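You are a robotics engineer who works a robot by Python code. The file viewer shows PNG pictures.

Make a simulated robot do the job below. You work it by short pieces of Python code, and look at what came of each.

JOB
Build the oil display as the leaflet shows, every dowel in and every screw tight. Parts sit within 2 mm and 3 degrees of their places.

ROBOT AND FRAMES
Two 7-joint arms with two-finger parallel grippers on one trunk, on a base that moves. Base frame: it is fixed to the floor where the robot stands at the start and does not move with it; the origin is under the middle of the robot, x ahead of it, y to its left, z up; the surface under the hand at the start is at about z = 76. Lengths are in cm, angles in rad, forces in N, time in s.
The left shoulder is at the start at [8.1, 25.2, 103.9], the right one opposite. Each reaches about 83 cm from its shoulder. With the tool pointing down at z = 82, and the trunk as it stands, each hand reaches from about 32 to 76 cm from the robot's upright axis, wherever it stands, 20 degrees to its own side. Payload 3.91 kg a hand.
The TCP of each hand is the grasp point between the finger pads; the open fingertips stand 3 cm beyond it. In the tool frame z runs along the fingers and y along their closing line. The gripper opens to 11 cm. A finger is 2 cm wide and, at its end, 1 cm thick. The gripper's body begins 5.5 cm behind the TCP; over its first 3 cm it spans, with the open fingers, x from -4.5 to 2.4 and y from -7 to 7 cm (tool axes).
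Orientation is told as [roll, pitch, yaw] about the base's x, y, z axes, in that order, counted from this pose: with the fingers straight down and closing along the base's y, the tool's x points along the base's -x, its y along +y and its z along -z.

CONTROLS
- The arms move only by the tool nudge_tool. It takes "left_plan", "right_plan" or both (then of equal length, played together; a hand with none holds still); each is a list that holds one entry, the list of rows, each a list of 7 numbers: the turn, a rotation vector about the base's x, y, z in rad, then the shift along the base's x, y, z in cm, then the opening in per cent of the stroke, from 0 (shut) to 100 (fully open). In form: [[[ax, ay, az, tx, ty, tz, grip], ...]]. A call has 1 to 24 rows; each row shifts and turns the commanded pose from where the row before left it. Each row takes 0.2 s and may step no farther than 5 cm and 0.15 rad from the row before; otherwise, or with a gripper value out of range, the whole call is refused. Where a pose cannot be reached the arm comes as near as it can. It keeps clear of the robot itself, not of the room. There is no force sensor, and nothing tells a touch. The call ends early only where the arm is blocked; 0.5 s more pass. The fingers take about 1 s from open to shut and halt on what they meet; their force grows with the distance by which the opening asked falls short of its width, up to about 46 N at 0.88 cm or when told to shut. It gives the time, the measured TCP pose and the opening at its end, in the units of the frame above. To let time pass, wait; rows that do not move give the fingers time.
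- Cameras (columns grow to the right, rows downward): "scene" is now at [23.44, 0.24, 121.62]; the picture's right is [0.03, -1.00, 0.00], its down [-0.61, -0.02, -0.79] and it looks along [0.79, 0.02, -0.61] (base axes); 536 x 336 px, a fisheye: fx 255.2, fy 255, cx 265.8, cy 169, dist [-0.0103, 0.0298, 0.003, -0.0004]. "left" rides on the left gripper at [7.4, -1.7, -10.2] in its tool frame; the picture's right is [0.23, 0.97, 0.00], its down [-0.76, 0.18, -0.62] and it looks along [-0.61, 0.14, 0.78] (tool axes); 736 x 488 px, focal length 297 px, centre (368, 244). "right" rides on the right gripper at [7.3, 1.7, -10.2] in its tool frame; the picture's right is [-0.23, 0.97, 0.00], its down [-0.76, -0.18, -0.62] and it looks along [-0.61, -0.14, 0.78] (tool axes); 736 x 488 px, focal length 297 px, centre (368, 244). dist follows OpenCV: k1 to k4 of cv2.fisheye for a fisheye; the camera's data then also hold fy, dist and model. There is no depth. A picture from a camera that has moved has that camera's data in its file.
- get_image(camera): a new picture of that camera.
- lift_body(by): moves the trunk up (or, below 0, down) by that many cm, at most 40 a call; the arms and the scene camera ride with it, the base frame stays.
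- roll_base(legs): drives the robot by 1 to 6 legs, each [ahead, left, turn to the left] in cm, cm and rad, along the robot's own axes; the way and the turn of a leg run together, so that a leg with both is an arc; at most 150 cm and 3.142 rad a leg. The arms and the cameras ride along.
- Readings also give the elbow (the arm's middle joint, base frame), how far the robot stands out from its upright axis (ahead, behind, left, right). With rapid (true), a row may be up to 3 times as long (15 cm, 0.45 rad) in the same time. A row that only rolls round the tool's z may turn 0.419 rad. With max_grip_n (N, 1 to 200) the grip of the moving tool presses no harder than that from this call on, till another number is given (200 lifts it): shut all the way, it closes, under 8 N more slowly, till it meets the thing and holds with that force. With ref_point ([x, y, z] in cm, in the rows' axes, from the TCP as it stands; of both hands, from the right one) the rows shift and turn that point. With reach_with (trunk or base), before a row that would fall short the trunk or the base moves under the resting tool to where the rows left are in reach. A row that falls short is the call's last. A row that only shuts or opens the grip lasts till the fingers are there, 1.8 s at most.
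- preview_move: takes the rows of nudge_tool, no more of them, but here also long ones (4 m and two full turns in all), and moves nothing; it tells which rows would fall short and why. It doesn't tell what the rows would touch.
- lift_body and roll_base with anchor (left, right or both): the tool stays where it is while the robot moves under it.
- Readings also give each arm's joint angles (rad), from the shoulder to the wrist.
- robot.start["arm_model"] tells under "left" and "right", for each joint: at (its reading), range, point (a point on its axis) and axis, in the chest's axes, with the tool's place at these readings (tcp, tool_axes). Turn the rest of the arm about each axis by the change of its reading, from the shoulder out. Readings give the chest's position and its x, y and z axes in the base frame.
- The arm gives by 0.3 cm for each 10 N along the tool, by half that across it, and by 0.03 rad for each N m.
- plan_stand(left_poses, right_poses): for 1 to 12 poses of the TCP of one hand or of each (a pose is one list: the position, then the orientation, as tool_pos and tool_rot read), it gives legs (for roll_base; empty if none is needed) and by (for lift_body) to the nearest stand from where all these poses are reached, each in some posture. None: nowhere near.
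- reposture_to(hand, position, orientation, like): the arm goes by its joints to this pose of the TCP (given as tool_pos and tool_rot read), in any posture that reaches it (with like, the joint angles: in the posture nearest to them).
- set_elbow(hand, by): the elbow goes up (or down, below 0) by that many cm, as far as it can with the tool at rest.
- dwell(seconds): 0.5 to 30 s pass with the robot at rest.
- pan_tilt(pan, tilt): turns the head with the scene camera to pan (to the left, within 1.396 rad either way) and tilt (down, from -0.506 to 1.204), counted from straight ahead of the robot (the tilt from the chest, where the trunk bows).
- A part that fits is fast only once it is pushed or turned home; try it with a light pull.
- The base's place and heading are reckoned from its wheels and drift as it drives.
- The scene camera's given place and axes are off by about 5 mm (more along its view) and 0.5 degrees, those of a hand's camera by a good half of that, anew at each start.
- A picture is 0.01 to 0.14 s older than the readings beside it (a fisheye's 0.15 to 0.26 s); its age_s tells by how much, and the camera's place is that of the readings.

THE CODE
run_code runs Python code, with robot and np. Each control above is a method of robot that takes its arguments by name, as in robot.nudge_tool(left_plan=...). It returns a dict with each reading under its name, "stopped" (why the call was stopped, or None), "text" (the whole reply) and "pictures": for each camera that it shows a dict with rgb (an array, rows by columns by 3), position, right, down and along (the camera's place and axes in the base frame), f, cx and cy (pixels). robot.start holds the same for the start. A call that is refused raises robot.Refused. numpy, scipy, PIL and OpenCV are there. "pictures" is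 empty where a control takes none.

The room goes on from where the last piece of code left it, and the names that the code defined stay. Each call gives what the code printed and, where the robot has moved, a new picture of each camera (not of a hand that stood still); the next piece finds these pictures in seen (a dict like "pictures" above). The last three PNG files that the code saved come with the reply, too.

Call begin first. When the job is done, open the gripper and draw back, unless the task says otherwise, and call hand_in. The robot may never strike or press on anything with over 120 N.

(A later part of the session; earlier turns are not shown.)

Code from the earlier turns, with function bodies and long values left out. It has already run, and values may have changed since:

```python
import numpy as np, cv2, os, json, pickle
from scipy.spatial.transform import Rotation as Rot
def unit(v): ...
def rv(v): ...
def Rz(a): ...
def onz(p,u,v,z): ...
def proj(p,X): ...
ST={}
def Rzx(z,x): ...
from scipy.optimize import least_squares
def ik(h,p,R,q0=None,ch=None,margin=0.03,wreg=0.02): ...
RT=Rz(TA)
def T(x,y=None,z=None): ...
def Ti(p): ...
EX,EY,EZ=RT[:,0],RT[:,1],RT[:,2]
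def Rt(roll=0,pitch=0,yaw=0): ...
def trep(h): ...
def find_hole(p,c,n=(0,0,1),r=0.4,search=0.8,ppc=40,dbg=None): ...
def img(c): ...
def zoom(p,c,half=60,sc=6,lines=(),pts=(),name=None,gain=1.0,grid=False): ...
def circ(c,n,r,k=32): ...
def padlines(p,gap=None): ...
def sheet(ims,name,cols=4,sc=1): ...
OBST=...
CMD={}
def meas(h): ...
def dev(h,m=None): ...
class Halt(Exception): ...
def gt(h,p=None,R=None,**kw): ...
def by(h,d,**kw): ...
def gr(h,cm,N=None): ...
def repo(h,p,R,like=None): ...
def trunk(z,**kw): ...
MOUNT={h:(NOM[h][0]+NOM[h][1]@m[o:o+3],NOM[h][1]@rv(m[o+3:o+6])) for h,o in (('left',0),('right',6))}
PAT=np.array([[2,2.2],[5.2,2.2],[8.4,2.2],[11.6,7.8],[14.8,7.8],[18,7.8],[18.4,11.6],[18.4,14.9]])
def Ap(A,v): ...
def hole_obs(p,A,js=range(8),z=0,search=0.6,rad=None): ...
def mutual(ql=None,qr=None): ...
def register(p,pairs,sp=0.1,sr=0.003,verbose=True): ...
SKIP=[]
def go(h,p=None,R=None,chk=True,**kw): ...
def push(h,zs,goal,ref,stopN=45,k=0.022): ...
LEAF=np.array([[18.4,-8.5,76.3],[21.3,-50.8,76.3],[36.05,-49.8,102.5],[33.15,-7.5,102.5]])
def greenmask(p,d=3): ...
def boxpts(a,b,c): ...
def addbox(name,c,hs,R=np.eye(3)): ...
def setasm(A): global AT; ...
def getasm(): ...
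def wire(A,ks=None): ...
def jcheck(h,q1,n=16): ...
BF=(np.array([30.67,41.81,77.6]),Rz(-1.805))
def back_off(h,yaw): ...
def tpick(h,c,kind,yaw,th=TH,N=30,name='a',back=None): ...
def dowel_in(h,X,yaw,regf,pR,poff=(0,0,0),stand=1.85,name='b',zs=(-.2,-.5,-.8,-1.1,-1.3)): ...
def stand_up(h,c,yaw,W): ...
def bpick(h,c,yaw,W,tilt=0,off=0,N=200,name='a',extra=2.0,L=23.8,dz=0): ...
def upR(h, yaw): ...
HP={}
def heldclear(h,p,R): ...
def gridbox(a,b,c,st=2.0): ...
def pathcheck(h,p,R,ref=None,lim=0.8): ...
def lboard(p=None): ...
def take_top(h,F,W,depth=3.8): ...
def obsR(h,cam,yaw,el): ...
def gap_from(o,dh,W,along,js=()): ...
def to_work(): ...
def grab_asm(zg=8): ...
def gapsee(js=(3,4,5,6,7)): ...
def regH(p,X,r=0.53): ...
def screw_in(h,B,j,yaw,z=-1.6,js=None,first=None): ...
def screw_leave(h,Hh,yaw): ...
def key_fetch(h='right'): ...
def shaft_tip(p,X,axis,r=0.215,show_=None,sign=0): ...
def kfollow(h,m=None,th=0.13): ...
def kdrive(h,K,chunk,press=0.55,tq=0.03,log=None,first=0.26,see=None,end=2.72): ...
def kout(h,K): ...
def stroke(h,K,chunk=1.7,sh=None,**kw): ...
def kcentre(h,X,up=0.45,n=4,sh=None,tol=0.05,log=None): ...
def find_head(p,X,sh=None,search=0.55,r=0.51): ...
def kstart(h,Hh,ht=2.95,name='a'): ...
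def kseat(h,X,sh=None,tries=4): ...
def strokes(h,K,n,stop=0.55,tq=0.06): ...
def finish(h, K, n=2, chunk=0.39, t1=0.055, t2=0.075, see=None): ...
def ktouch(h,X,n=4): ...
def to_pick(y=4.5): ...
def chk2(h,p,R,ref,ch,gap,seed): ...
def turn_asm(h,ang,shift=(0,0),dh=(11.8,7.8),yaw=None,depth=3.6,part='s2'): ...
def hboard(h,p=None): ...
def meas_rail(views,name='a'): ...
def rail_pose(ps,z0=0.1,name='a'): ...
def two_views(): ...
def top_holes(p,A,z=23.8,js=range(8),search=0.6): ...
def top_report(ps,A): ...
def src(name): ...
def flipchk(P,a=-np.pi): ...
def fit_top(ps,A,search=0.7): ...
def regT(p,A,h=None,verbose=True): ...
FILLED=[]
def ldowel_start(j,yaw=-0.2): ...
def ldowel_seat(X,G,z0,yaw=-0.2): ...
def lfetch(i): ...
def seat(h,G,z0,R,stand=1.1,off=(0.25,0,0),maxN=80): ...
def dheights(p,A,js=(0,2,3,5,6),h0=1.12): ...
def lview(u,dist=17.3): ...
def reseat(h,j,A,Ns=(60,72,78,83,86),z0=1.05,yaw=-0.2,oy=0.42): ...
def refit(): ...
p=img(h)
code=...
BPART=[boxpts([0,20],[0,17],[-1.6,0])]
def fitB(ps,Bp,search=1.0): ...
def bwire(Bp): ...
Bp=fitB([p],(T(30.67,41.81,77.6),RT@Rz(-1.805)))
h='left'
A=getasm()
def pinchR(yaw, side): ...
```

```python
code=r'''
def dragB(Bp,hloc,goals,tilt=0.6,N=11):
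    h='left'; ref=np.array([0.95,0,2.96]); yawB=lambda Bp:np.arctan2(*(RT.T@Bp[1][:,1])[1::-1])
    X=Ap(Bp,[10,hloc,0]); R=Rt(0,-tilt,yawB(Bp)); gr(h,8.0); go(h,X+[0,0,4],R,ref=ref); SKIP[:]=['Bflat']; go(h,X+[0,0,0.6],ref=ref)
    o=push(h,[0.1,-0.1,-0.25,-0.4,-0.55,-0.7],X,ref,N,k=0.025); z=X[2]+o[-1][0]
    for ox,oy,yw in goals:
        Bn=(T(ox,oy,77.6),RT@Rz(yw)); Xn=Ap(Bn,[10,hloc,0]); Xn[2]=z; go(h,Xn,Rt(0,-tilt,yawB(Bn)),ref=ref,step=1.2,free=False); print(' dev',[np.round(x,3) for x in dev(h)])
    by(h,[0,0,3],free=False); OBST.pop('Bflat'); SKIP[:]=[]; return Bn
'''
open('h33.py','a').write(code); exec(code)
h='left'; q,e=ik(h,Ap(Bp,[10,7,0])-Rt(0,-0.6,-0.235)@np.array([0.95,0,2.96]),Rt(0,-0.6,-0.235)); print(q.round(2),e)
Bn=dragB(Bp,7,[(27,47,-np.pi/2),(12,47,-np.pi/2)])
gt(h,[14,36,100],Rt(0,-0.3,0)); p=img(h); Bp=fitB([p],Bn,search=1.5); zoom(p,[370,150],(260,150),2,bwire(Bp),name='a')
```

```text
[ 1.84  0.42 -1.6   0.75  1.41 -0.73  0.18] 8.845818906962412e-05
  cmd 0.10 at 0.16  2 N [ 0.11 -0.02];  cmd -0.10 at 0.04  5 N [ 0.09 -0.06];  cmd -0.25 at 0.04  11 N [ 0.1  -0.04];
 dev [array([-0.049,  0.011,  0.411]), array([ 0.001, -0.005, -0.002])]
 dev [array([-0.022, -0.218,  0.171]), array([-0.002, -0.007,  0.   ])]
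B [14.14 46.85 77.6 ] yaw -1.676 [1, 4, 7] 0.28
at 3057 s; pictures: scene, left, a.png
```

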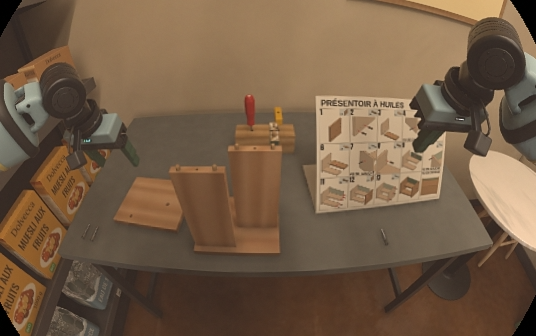

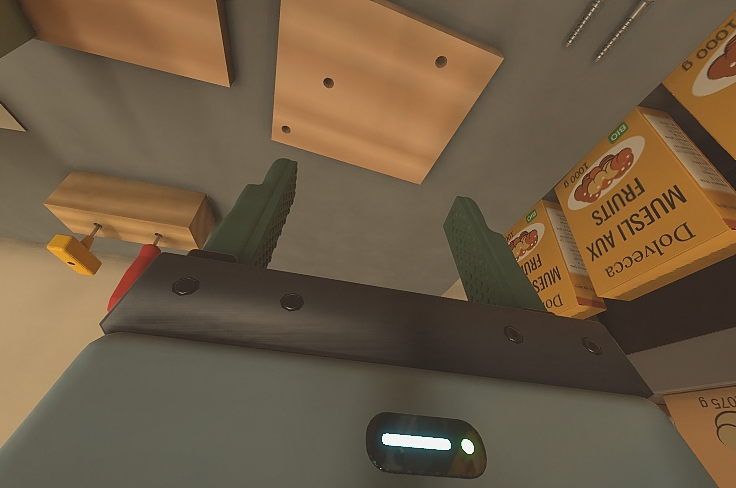

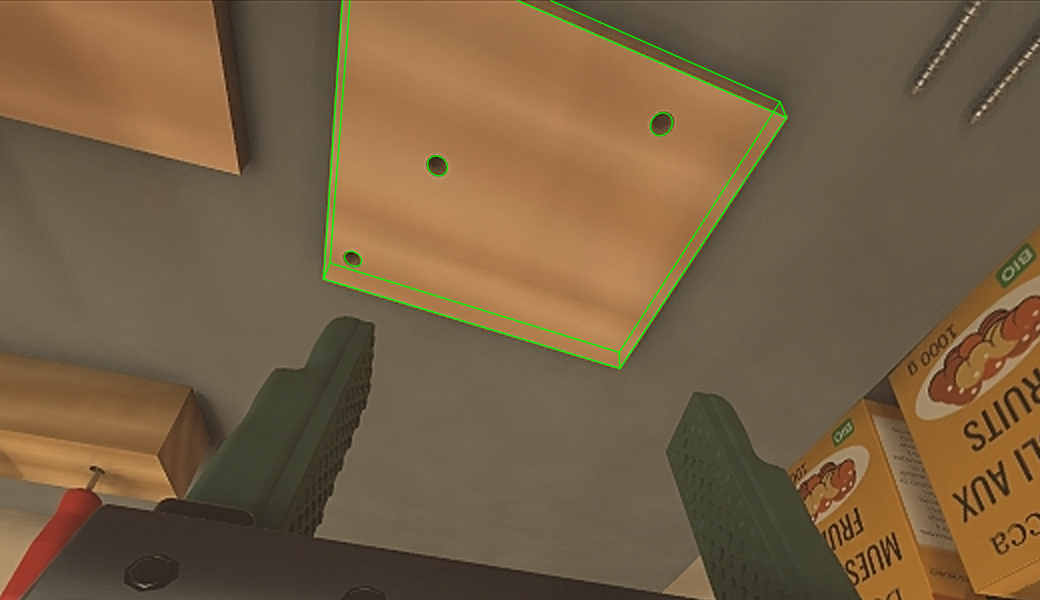

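```python
h='left'; Bn=dragB(Bp,11.5,[(11,47.2,-np.pi/2+0.02),(-1,47.2,-np.pi/2+0.02)],tilt=0.35,N=12)
gt(h,[3,37,97],Rt(0,-0.15,0)); p=img(h); Bp=fitB([p],Bn,search=1.5); zoom(p,[370,150],(300,150),2,bwire(Bp)+[(np.array([T(2,y,76) for y in (0,64)]),(255,0,0))],name='a')
```

```text
cmd 0.10 at 0.12  0 N [-0.06  0.04];  cmd -0.10 at 0.09  7 N [-0.01  0.05];  cmd -0.25 at 0.04  11 N [0.04 0.01];  cmd -0.40 at 0.04  17 N [0.04 0.01];
 dev [array([ 0.202, -0.163,  0.314]), array([-0.001, -0.015, -0.006])]
 dev [array([ 0.148, -0.103,  0.394]), array([ 0.001, -0.017, -0.   ])]
B [-0.15 47.26 77.6 ] yaw -1.590 [1, 4] 0.01
at 3067 s; pictures: scene, left, a.png
```

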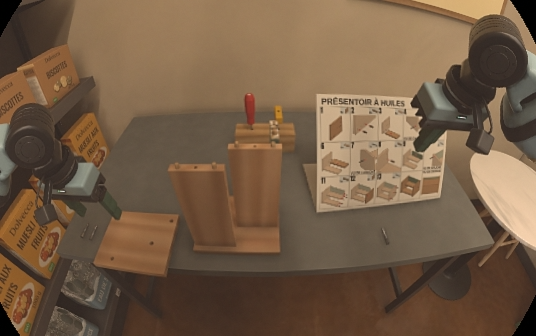

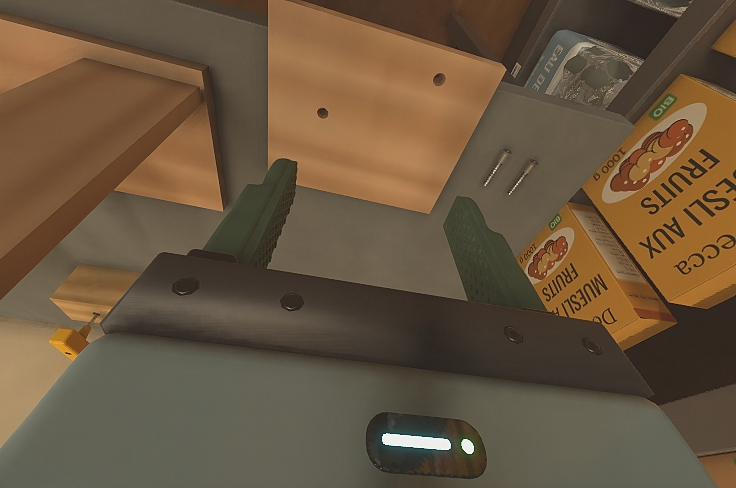

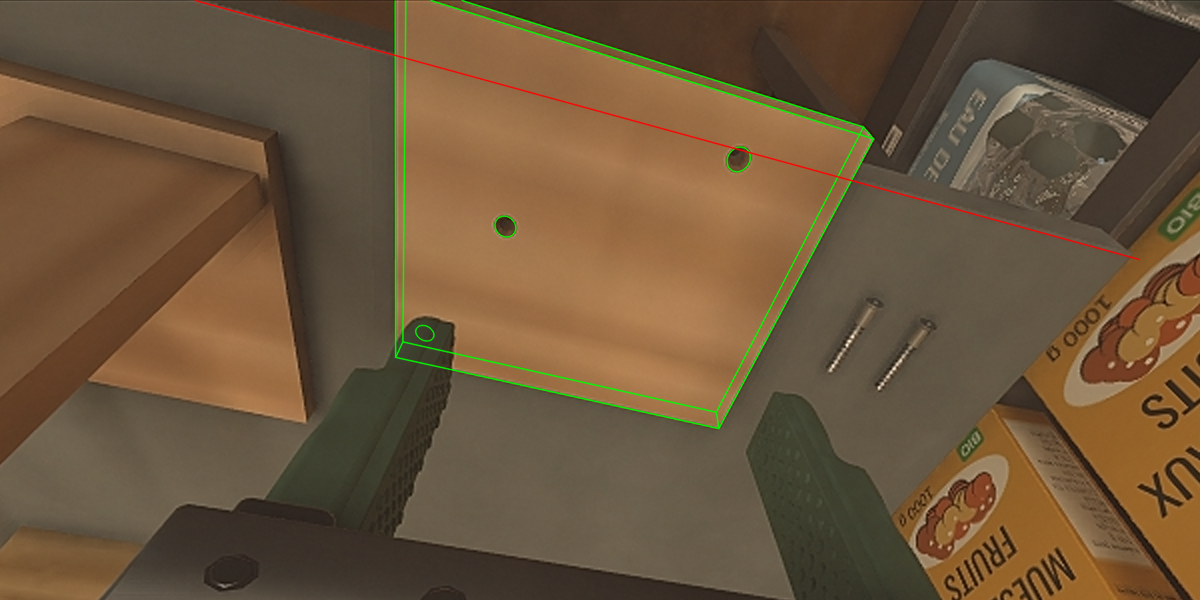

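```python
h='left'; Bn=dragB(Bp,12,[(-4.1,47.2,-np.pi/2)],tilt=0.35,N=12)
gt(h,[2,37,97],Rt(0,-0.1,0)); p=img(h); Bp=fitB([p],Bn,search=1.5); zoom(p,[370,150],(300,150),2,bwire(Bp)+[(np.array([T(2,y,76) for y in (0,64)]),(255,0,0))],name='a')
src('repo'); src('heldclear'); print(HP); trep(h)
R=pinchR(-0.2,1); q,e=ik(h,T(-10,36,78),R,[1.2,1.1,-1.9,2.1,-1.1,-1.5,0.6]); print(q.round(2),e,jcheck(h,q))
```

```text
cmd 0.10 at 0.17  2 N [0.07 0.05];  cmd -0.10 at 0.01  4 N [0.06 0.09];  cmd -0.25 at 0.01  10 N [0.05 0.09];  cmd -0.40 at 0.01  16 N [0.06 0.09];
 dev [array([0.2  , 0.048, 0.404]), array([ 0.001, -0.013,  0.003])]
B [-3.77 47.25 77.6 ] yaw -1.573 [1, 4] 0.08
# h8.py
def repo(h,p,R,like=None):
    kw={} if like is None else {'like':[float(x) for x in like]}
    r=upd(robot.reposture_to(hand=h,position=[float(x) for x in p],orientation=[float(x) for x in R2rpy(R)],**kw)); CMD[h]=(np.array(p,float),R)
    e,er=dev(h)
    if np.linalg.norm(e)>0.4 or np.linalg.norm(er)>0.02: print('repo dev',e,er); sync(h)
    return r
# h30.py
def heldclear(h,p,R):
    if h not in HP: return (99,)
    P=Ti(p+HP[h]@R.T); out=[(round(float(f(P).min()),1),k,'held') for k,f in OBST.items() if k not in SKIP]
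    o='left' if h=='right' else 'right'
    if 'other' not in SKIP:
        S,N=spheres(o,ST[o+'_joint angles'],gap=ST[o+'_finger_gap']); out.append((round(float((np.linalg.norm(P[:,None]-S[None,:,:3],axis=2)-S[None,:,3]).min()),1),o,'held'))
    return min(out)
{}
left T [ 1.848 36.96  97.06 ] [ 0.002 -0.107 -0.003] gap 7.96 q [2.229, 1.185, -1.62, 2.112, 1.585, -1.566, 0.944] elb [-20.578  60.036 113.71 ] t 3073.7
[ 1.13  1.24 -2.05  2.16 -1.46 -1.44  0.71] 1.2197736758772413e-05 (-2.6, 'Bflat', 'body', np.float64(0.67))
at 3074 s; pictures: scene, left, a.png
```

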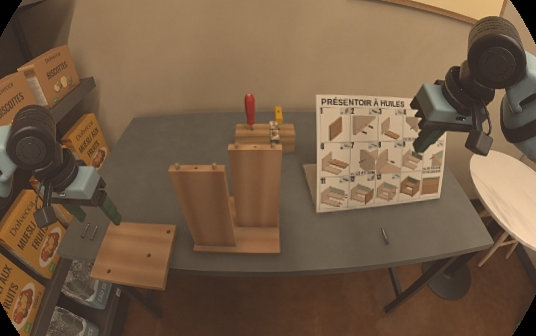

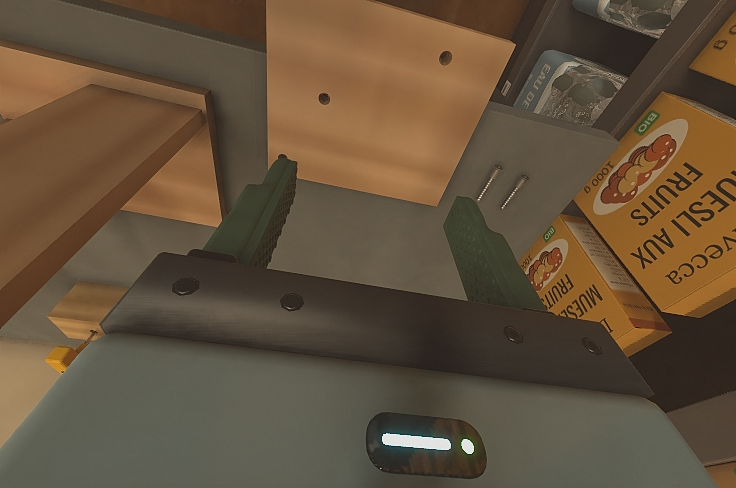

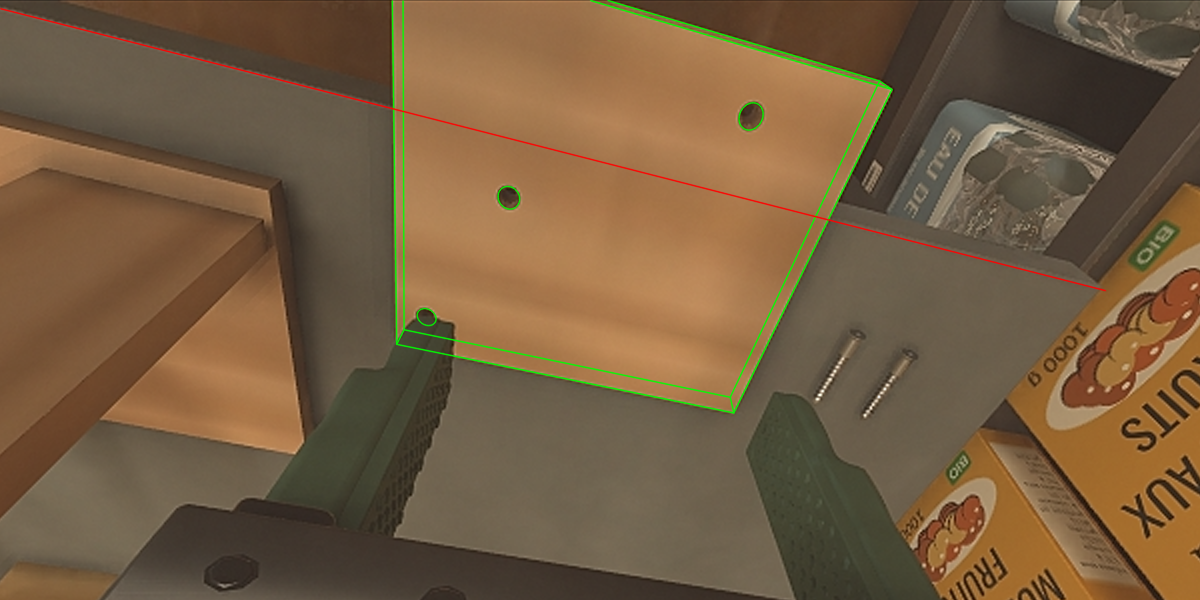

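```python
h='left'; R=pinchR(-0.2,1); gr(h,4.2); gt(h,[8,37,99])
q,e=ik(h,T(12,37,96),R,[1.5,1.0,-1.8,2.1,-0.6,-1.3,0.3]); c=jcheck(h,q); print(q.round(2),e,c)
if c[0]<3: raise Halt()
repo(h,T(12,37,96),R,like=q); gt(h,[0,36,87]); gt(h,[-9.5,35.8,84]); gt(h,[-9.5,35.8,76.8]); trep(h); p=img(h)
zoom(p,[368,200],(368,200),1.5,bwire(Bp)+padlines(p)+[(np.array([T(2,y,76) for y in np.linspace(10,60,20)]),(255,0,0))],name='a')
```

```text
[ 1.67  1.33 -1.68  2.18 -0.73 -0.8   0.49] 2.5574808073840185e-05 (6.8, 'store', 'upper', np.float64(1.0))
left T [-9.391 35.874 76.75 ] [ 1.574 -0.007 -1.768] gap 4.14 q [1.115, 1.22, -2.021, 2.124, -1.452, -1.435, 0.726] elb [-28.444  61.057  98.82 ] t 3082.3
at 3082 s; pictures: scene, left, a.png
```

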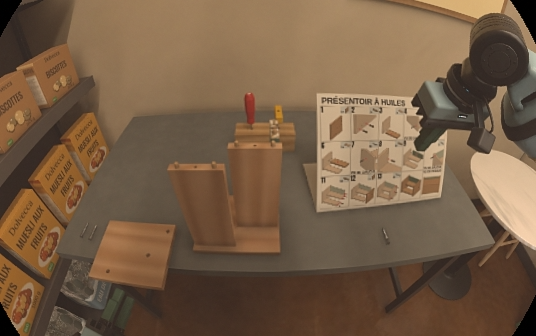

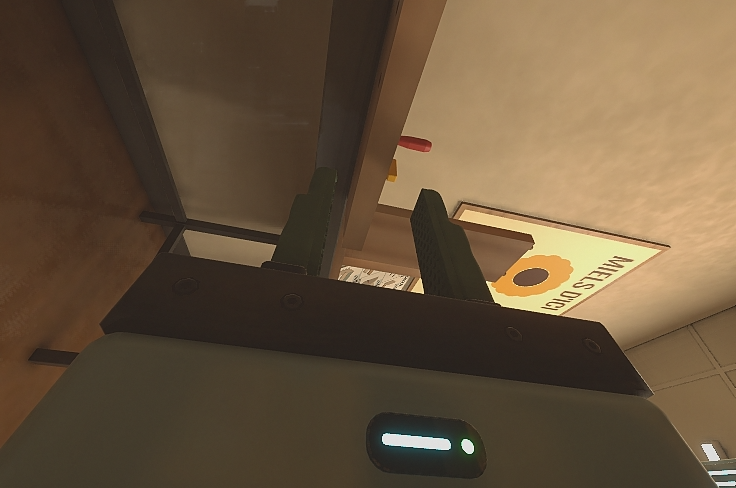

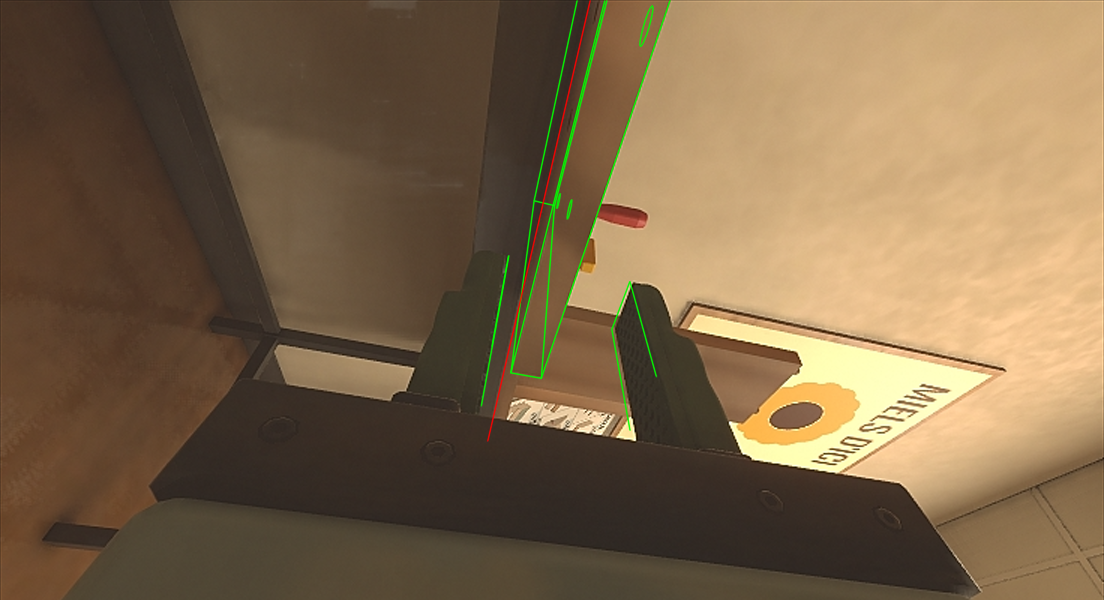

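```python
h='left'; SKIP[:]=['Bflat']; gt(h,[-4.5,34.85,76.8],step=2); gt(h,[-1.65,34.25,76.8],step=1.2); print(dev(h,meas(h)))
gr(h,2.2,N=200); w=gr(h,0); m=meas(h); print('gap',w,dev(h,m))
BH=(m[1].T@(Bp[0]-m[0]),m[1].T@Bp[1]); heldB=lambda m=None:(lambda m:(m[0]+m[1]@BH[0],m[1]@BH[1]))(m or meas('left'))
OBST.pop('Bflat'); SKIP[:]=[]; by(h,[0,0,1.5],step=0.6,free=False); print(dev(h),ST['left_finger_gap']); p=img(h)
zoom(p,[368,150],(150,150),3,bwire(heldB()),gain=1.5,name='a')
```

```text
(array([ 0.049, -0.01 ,  0.041]), array([ 0.   ,  0.001, -0.   ]))
gap 1.57 (array([ 0.053, -0.01 ,  0.022]), array([ 0.002,  0.001, -0.   ]))
(array([ 0.029, -0.066,  0.05 ]), array([ 0.001, -0.   , -0.001])) 1.58
at 3087 s; pictures: scene, left, a.png
```

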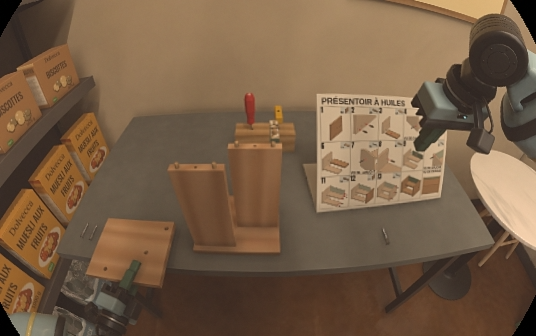

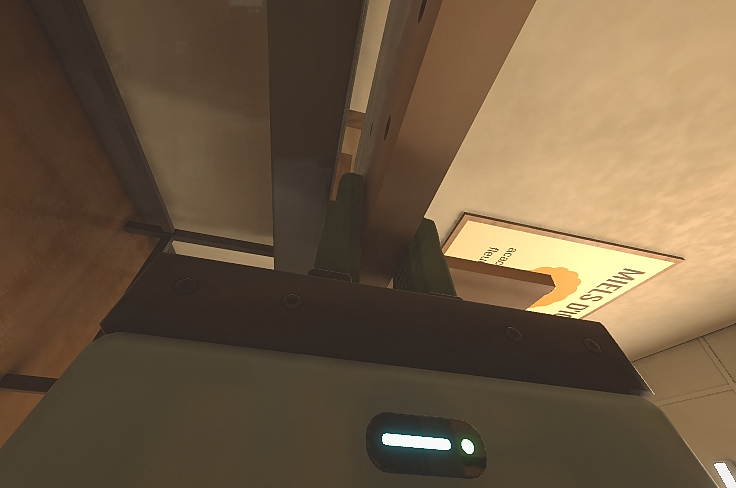

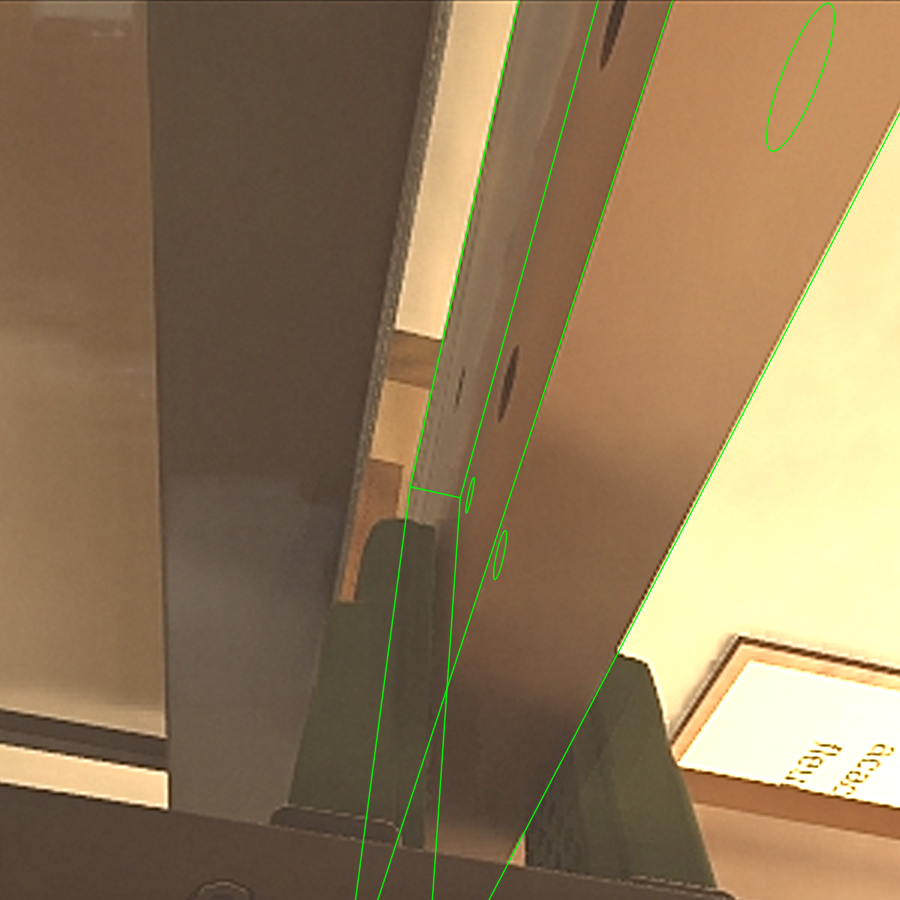

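```python
src('trunk'); HP['left']=(Ap(heldB(),boxpts(np.linspace(0,20,9),np.linspace(0,17,8),[-1.6,0]))-meas('left')[0])@meas('left')[1]
trunk(119.6); trep('left'); trep('right'); A=getasm()
for P,pt in [((11,7,119),-0.15),((9,7,119),-0.25),((12,6,118),-0.1),((8,6,120),-0.3)]:
    R=Rt(0,pt,0.3); q,e=ik('right',T(*P),R); cam=T(*P)+R@MOUNT['right'][0]; print(P,pt,q.round(2),round(e,2),Ti(cam).round(1))
```

```text
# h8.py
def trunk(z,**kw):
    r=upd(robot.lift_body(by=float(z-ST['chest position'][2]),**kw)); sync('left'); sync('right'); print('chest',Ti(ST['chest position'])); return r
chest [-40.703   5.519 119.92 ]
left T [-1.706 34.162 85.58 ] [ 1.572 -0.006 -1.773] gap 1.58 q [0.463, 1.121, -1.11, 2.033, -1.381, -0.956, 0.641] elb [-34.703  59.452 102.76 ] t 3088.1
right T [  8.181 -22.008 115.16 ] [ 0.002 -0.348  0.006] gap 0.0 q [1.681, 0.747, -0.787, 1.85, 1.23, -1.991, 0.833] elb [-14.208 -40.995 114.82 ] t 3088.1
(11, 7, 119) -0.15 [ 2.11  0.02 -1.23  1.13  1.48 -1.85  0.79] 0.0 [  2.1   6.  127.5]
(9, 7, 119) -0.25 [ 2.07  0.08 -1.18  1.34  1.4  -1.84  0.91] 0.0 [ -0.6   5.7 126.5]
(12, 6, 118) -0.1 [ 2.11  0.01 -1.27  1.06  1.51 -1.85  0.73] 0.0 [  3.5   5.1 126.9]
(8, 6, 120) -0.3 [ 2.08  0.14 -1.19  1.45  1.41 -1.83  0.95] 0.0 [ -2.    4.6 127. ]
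at 3088 s; pictures: scene, right, left
```

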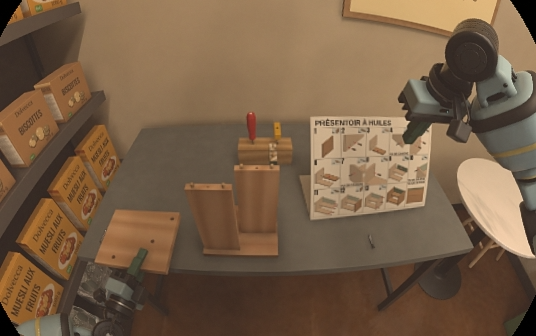

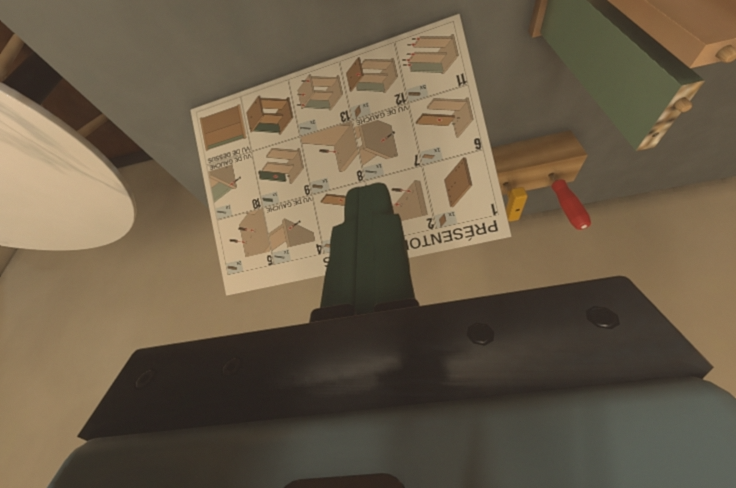

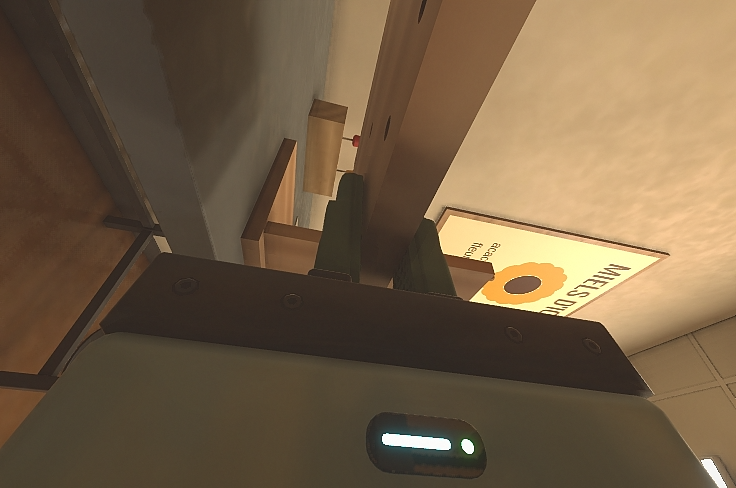

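```python
h='right'; gt(h,[12,-6,118],Rt(0,-0.15,0.2)); gt(h,[11.5,6,117],Rt(0,-0.1,0.25)); pr0=img(h); A=fit_top([pr0],getasm()); setasm(A)
dl=[circ(Ap(A,[*PAT[j],23.8+0.9]),EZ,0.27) for j in FILLED]+[circ(Ap(A,[*PAT[j],23.8]),EZ,0.25) for j in (1,4,7)]
zoom(pr0,[390,110],(160,110),4,dl+wire(A,['s1','s2','rail']),gain=1.5,name='a')
```

```text
top [ 6.26 21.43 77.6 ] yaw -1.5852 [1, 4] max res 0.004
at 3092 s; pictures: scene, right, a.png
```

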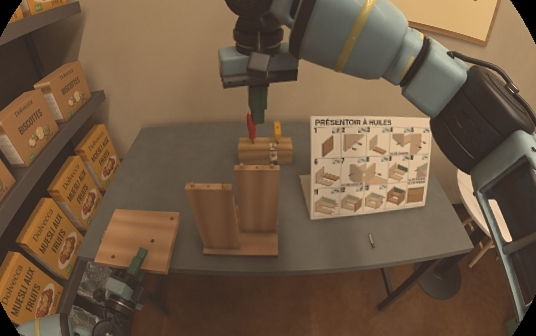

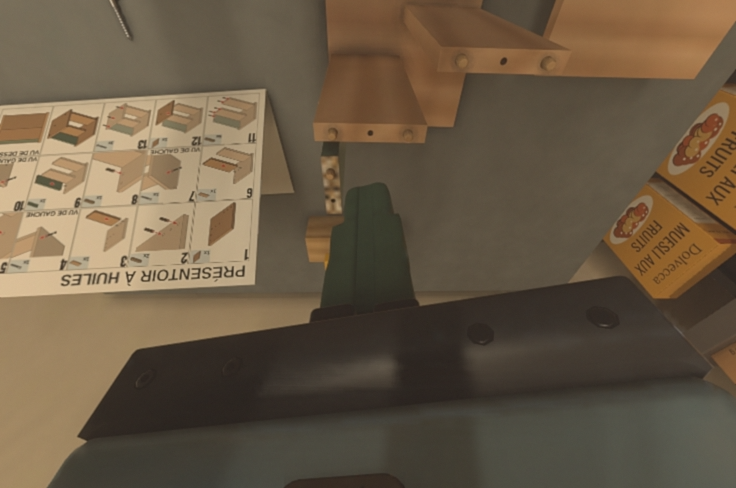

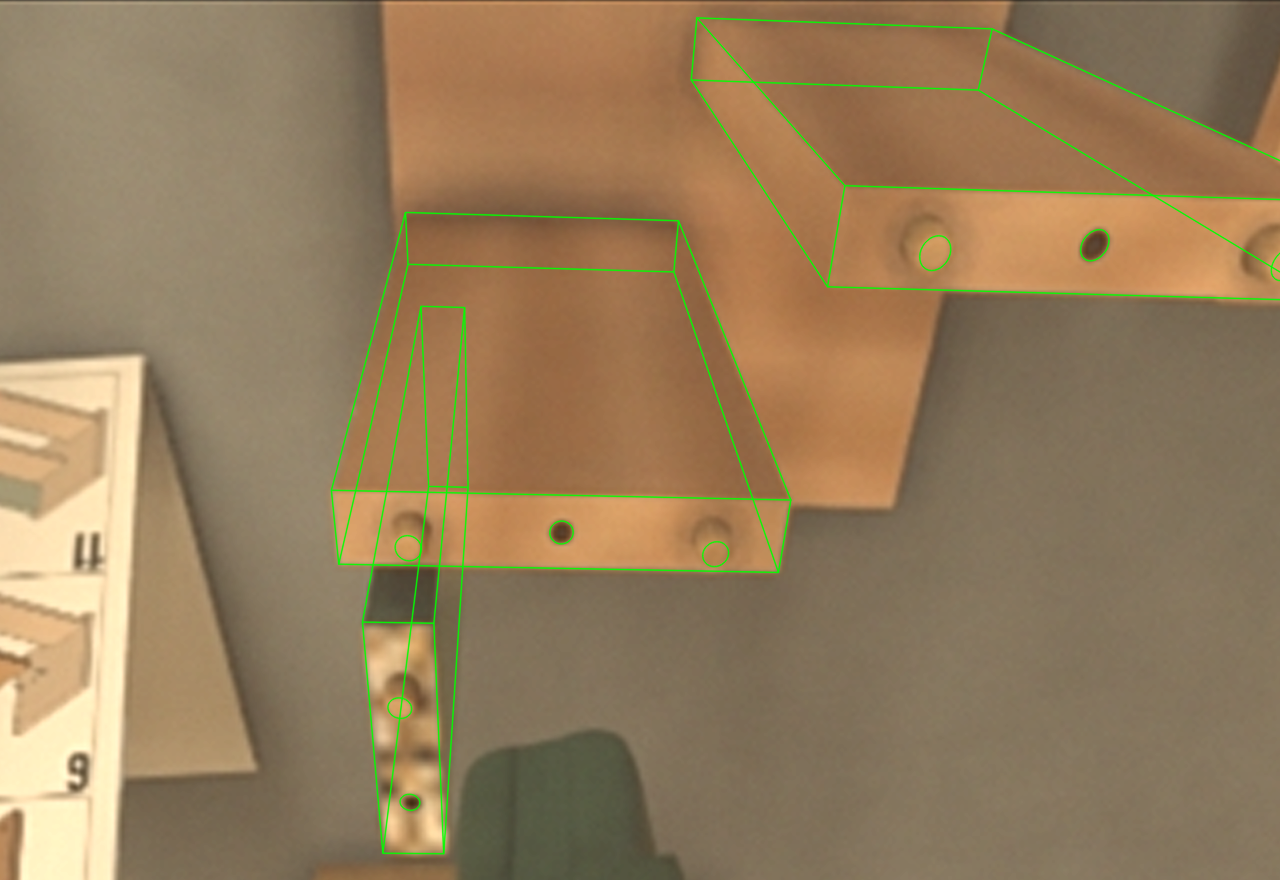

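```python
gr('right',9.5); pr0=img('right'); A=fit_top([pr0],getasm()); setasm(A)
D0={j:find_hole(pr0,Ap(A,[*PAT[j],23.8]),r=0.25,search=0.2) for j in (1,4,7)}; print({j:((d['X']-Ap(A,[*PAT[j],23.8]))@RT).round(3) for j,d in D0.items()})
h='left'
def Bgoal(gap,A=None):   # hand pose that puts B's underside gap above the ends
    A=A or getasm(); Rh=A[1]@BH[1].T; return Ap(A,[0,0,25.4+gap])-Rh@BH[0],Rh
P,R=Bgoal(5.2); print(Ti(P))
gt(h,[8,35,93],R,step=2.5); gt(h,[8.3,34,Ti(P)[2]],step=2.5); go(h,P,R,step=2.5); trep(h); print(mutual())
P,R=Bgoal(2.2); SKIP[:]=[]; go(h,P,R,step=1.5); pr=img('right'); pl=img('left')
zoom(pr,[390,130],(200,130),3,bwire(heldB()),gain=1.3,name='a')
```

```text
top [ 6.3  21.45 77.6 ] yaw -1.5822 [1, 4, 7] max res 0.023
{1: array([0.011, 0.005, 0.   ]), 4: array([-0.015, -0.022,  0.   ]), 7: array([0.004, 0.016, 0.   ])}
[  8.334   8.421 107.422]
left T [  8.365   8.505 107.38 ] [ 1.564  0.002 -1.779] gap 1.58 q [1.15, 0.424, -1.178, 2.161, -0.496, -1.311, -0.386] elb [-15.118  41.404  98.01 ] t 3099.1
(5.1, 'finger', 'finger')
at 3100 s; pictures: scene, right, left, a.png
```

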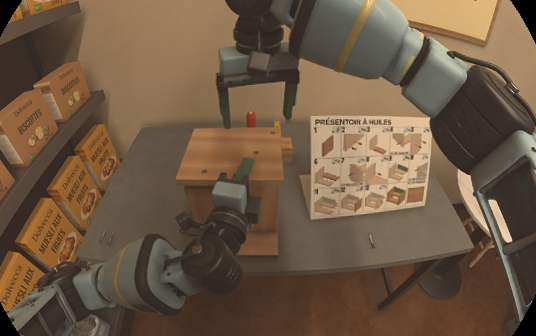

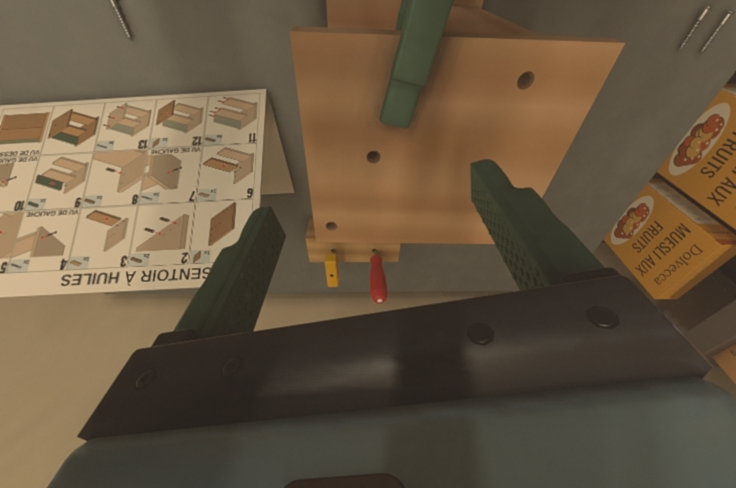

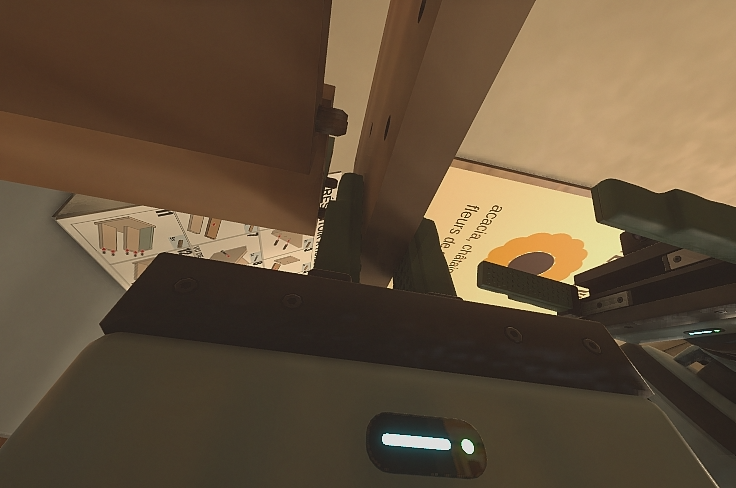

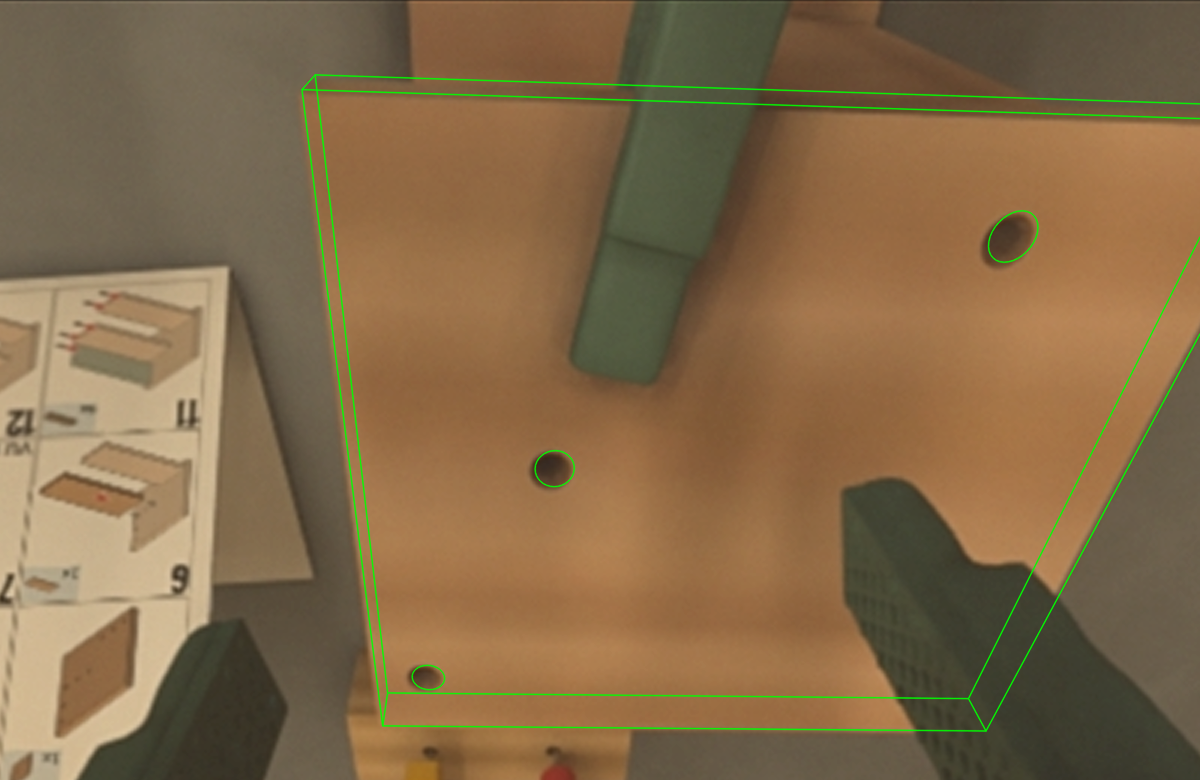

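```python
code=r'''
def static_reg(p0,p):
    # pose of picture p from static points of the reference p0 (leaflet and table things)
    g0=cv2.cvtColor(p0['rgb'],cv2.COLOR_RGB2GRAY); g=cv2.cvtColor(p['rgb'],cv2.COLOR_RGB2GRAY); M=np.zeros_like(g0)
    L=np.array([T(x) for x in LEAF]); cv2.fillConvexPoly(M,np.clip(proj(p0,L),-2000,2000).astype(np.int32),255); M[greenmask(p0)]=0; M[300:]=0; M=cv2.erode(M,np.ones((13,13)))
    c=cv2.goodFeaturesToTrack(g0,150,0.05,6,mask=M).reshape(-1,2); n=unit(np.cross(L[1]-L[0],L[3]-L[0])); X=[]
    for u,v in c:
        d=onz(p0,u,v,76)-p0['position']; X.append(p0['position']+d*((L[0]-p0['position'])@n)/(d@n))
    for u,v in EXTRA: c=np.r_[c,[[u,v]]]; X.append(onz(p0,u,v,76.4))
    c=c.astype(np.float32); c1,st,_=cv2.calcOpticalFlowPyrLK(g0,g,c,None,winSize=(15,15),maxLevel=2); ok=st.ravel()>0
    q=dict(p); q.update({k:p0[k] for k in ('position','right','down','along')}); fl=(c1-c)[ok]
    return register(q,list(zip(np.array(X)[ok],c1[ok])),sp=0.05,sr=0.002,verbose=False),np.median(fl,0).round(2)
def measB(p,Bm,A):
    O=[(j,find_hole(p,Ap(Bm,[*PAT[j],0]),r=0.5,search=0.4)) for j in (1,4,7)]; O=[(j,d['uv']) for j,d in O if d and d['score']>0.2 and d['rms']<0.04]
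    c=Ap(Bm,[12,8,0]); mk=lambda x:(c+rv(x[3:])@(Bm[0]-c)+x[:3],rv(x[3:])@Bm[1])
    f=least_squares(lambda x:np.r_[np.concatenate([proj(p,Ap(mk(x),[*PAT[j],0]))-uv for j,uv in O])/0.2,x[:3]/[0.5,0.5,0.05],x[3:]/[0.003,0.003,0.03]],np.zeros(6),x_scale=[.1]*3+[.003]*3)
    B=mk(f.x); E={j:((Ap(B,[*PAT[j],-1.6])-Ap(A,[*PAT[j],23.8]))@RT).round(2).tolist() for j in (0,2,3,5,6)}
    yaw=Rot.from_matrix(B[1]@A[1].T).as_rotvec()@RT
    print('B off',E,'rot',yaw.round(4),[j for j,_ in O],'res',(f.fun[:-6]*0.2).round(1)); return B
'''
open('h33.py','a').write(code); exec(code)
EXTRA=[(124,30),(690,35),(712,38)]
q,fl=static_reg(pr0,pr); print(fl,((q['position']-pr0['position'])@RT).round(3),((pr['position']-pr0['position'])@RT).round(3)); Bm=measB(q,heldB(),A)
dl=lambda A,Bm:[circ(Ap(A,[*PAT[j],23.8+0.9]),EZ,0.27) for j in FILLED]+[(circ(Ap(Bm,[*PAT[j],-1.6]),EZ,0.4),(255,0,0)) for j in FILLED]
zoom(pl,[368,110],(70,110),5,dl(A,heldB()),gain=2.2,name='a')
```

```text
[ 0.26 -0.09] [ 0.044  0.047 -0.142] [ 0.011 -0.027  0.015]
B off {0: [0.3, 0.08, 2.17], 2: [0.27, 0.08, 2.14], 3: [0.26, 0.06, 2.1], 5: [0.24, 0.06, 2.06], 6: [0.24, 0.05, 2.05]} rot [ 0.006  0.004 -0.004] [1, 4, 7] res [ 0.2 -0.  -0.2 -0.  -0.   0.1]
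at 3100 s; pictures: a.png
```

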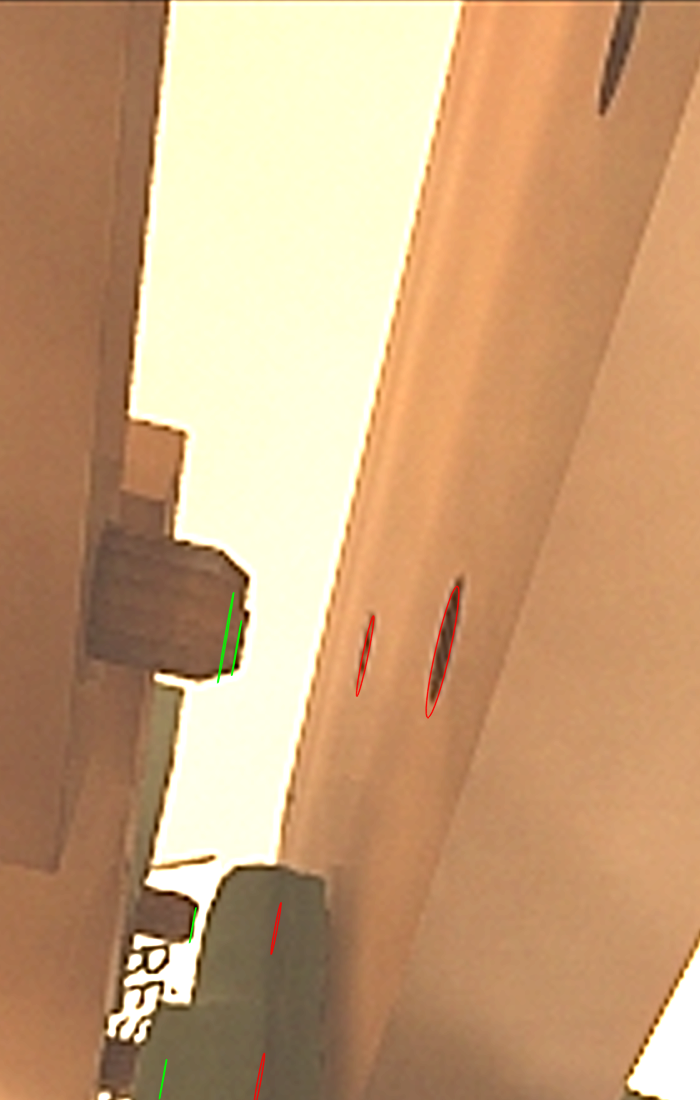

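```python
def Bstep(gap,Bm):
    # move the left hand so that the measured B goes to its place, gap above the ends
    A=getasm(); dR=A[1]@Bm[1].T; c=Ap(Bm,[12,8,-1.6]); g=Ap(A,[12,8,23.8+gap]); p0,R0=CMD['left']
    go('left',g+dR@(p0-c),dR@R0,step=0.8,chk=False,free=False)
def Blook(name='a'):
    pr=img('right'); q=dict(pr); q.update({k:pr0[k] for k in ('position','right','down','along')}); q2,fl=static_reg(pr0,pr); print('flow',fl); pl=img('left'); Bk=heldB((pl['tp'],pl['tR']))
    if np.linalg.norm(fl)>0.5: q=q2
    Bm=measB(q,Bk,getasm()); zoom(pl,[368,150],(60,80),6,gain=2.2,name=name); return Bm,pl
Bm,pl=Blook(); Bstep(1.15,Bm); Bm,pl=Blook()
```

```text
flow [ 0.27 -0.1 ]
B off {0: [0.21, 0.11, 2.28], 2: [0.19, 0.11, 2.24], 3: [0.18, 0.09, 2.2], 5: [0.16, 0.09, 2.16], 6: [0.16, 0.08, 2.15]} rot [ 0.006  0.004 -0.003] [1, 4, 7] res [ 0.   0.  -0.  -0.1  0.   0.1]
flow [ 0.21 -0.02]
B off {0: [0.02, -0.03, 1.15], 2: [-0.0, -0.03, 1.17], 3: [-0.02, -0.05, 1.2], 5: [-0.04, -0.04, 1.21], 6: [-0.04, -0.06, 1.23]} rot [-0.003 -0.004 -0.004] [1, 4, 7] res [ 0.  -0.   0.  -0.1 -0.   0.1]
at 3101 s; pictures: scene, left, a.png
```

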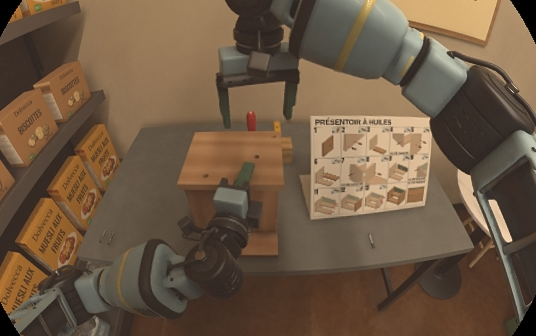

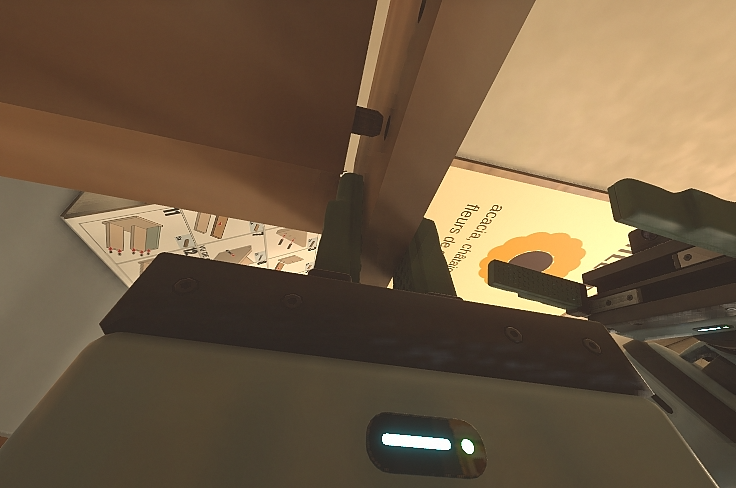

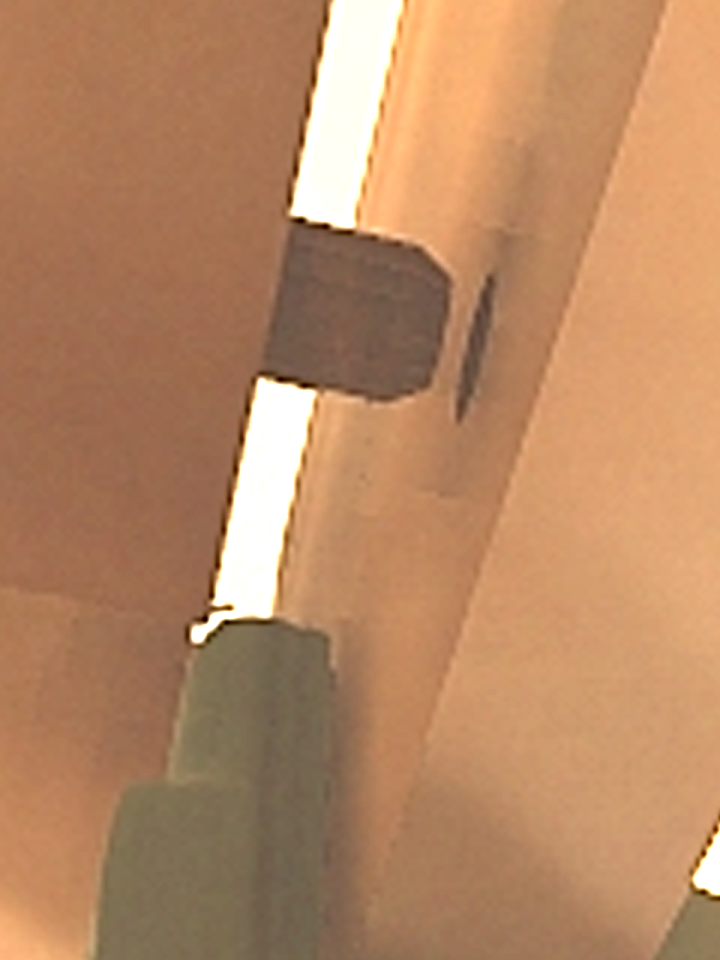

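```python
h='left'; Bstep(1.05,Bm); Bm,pl=Blook()
p0=CMD[h][0].copy(); sh=[]
for dz in (-0.2,-0.4,-0.6,-0.8):
    go(h,p0+[0,0,dz],chk=False,free=False); m=meas(h); e,er=dev(h,m); print('cmd gap %.2f'%(1.05+dz),e.round(2),er.round(3)); Bm,pl=Blook(None); sh.append(zoom(pl,[375,135],(35,60),5,gain=2.2))
    if e[2]>0.35: break
sheet(sh,'a',cols=4)
```

```text
flow [0.12 0.02]
B off {0: [0.05, -0.04, 1.05], 2: [0.03, -0.04, 1.06], 3: [0.02, -0.06, 1.1], 5: [-0.0, -0.06, 1.11], 6: [-0.0, -0.07, 1.13]} rot [-0.003 -0.004 -0.003] [1, 4, 7] res [-0.   0.   0.  -0.1 -0.   0.1]
cmd gap 0.85 [ 0.19 -0.01  0.08] [-0.002 -0.006 -0.005]
flow [ 0.17 -0.01]
B off {0: [0.04, -0.05, 0.79], 2: [0.02, -0.04, 0.81], 3: [0.01, -0.07, 0.85], 5: [-0.02, -0.07, 0.87], 6: [-0.02, -0.08, 0.89]} rot [-0.003 -0.005 -0.004] [1, 4, 7] res [ 0.   0.  -0.  -0.1 -0.   0.1]
cmd gap 0.65 [0.08 0.04 0.09] [ 0.002 -0.007 -0.003]
flow [ 0.26 -0.07]
B off {0: [-0.04, -0.03, 0.69], 2: [-0.03, -0.03, 0.69], 3: [-0.03, -0.02, 0.72], 5: [-0.03, -0.02, 0.71], 6: [-0.03, -0.02, 0.74]} rot [ 0.    -0.006  0.   ] [1, 4, 7] res [-0.   0.  -0.  -0.1  0.   0.1]
cmd gap 0.45 [0.08 0.03 0.25] [ 0.004 -0.007 -0.003]
flow [0.33 0.15]
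B off {0: [-0.01, -0.02, 0.68], 2: [-0.01, -0.02, 0.67], 3: [-0.01, -0.01, 0.7], 5: [-0.0, -0.01, 0.68], 6: [-0.0, -0.01, 0.7]} rot [ 0.002 -0.006  0.   ] [1, 4, 7] res [-0.   0.1 -0.  -0.2  0.1  0.1]
cmd gap 0.25 [0.08 0.03 0.43] [ 0.005 -0.009 -0.003]
flow [0.43 0.16]
B off {0: [0.01, -0.02, 0.67], 2: [0.01, -0.02, 0.65], 3: [0.01, -0.01, 0.69], 5: [0.01, -0.01, 0.67], 6: [0.01, -0.01, 0.7]} rot [ 0.003 -0.008  0.   ] [1, 4, 7] res [-0.   0.  -0.  -0.1  0.   0.1]
at 3104 s; pictures: scene, left, a.png
```

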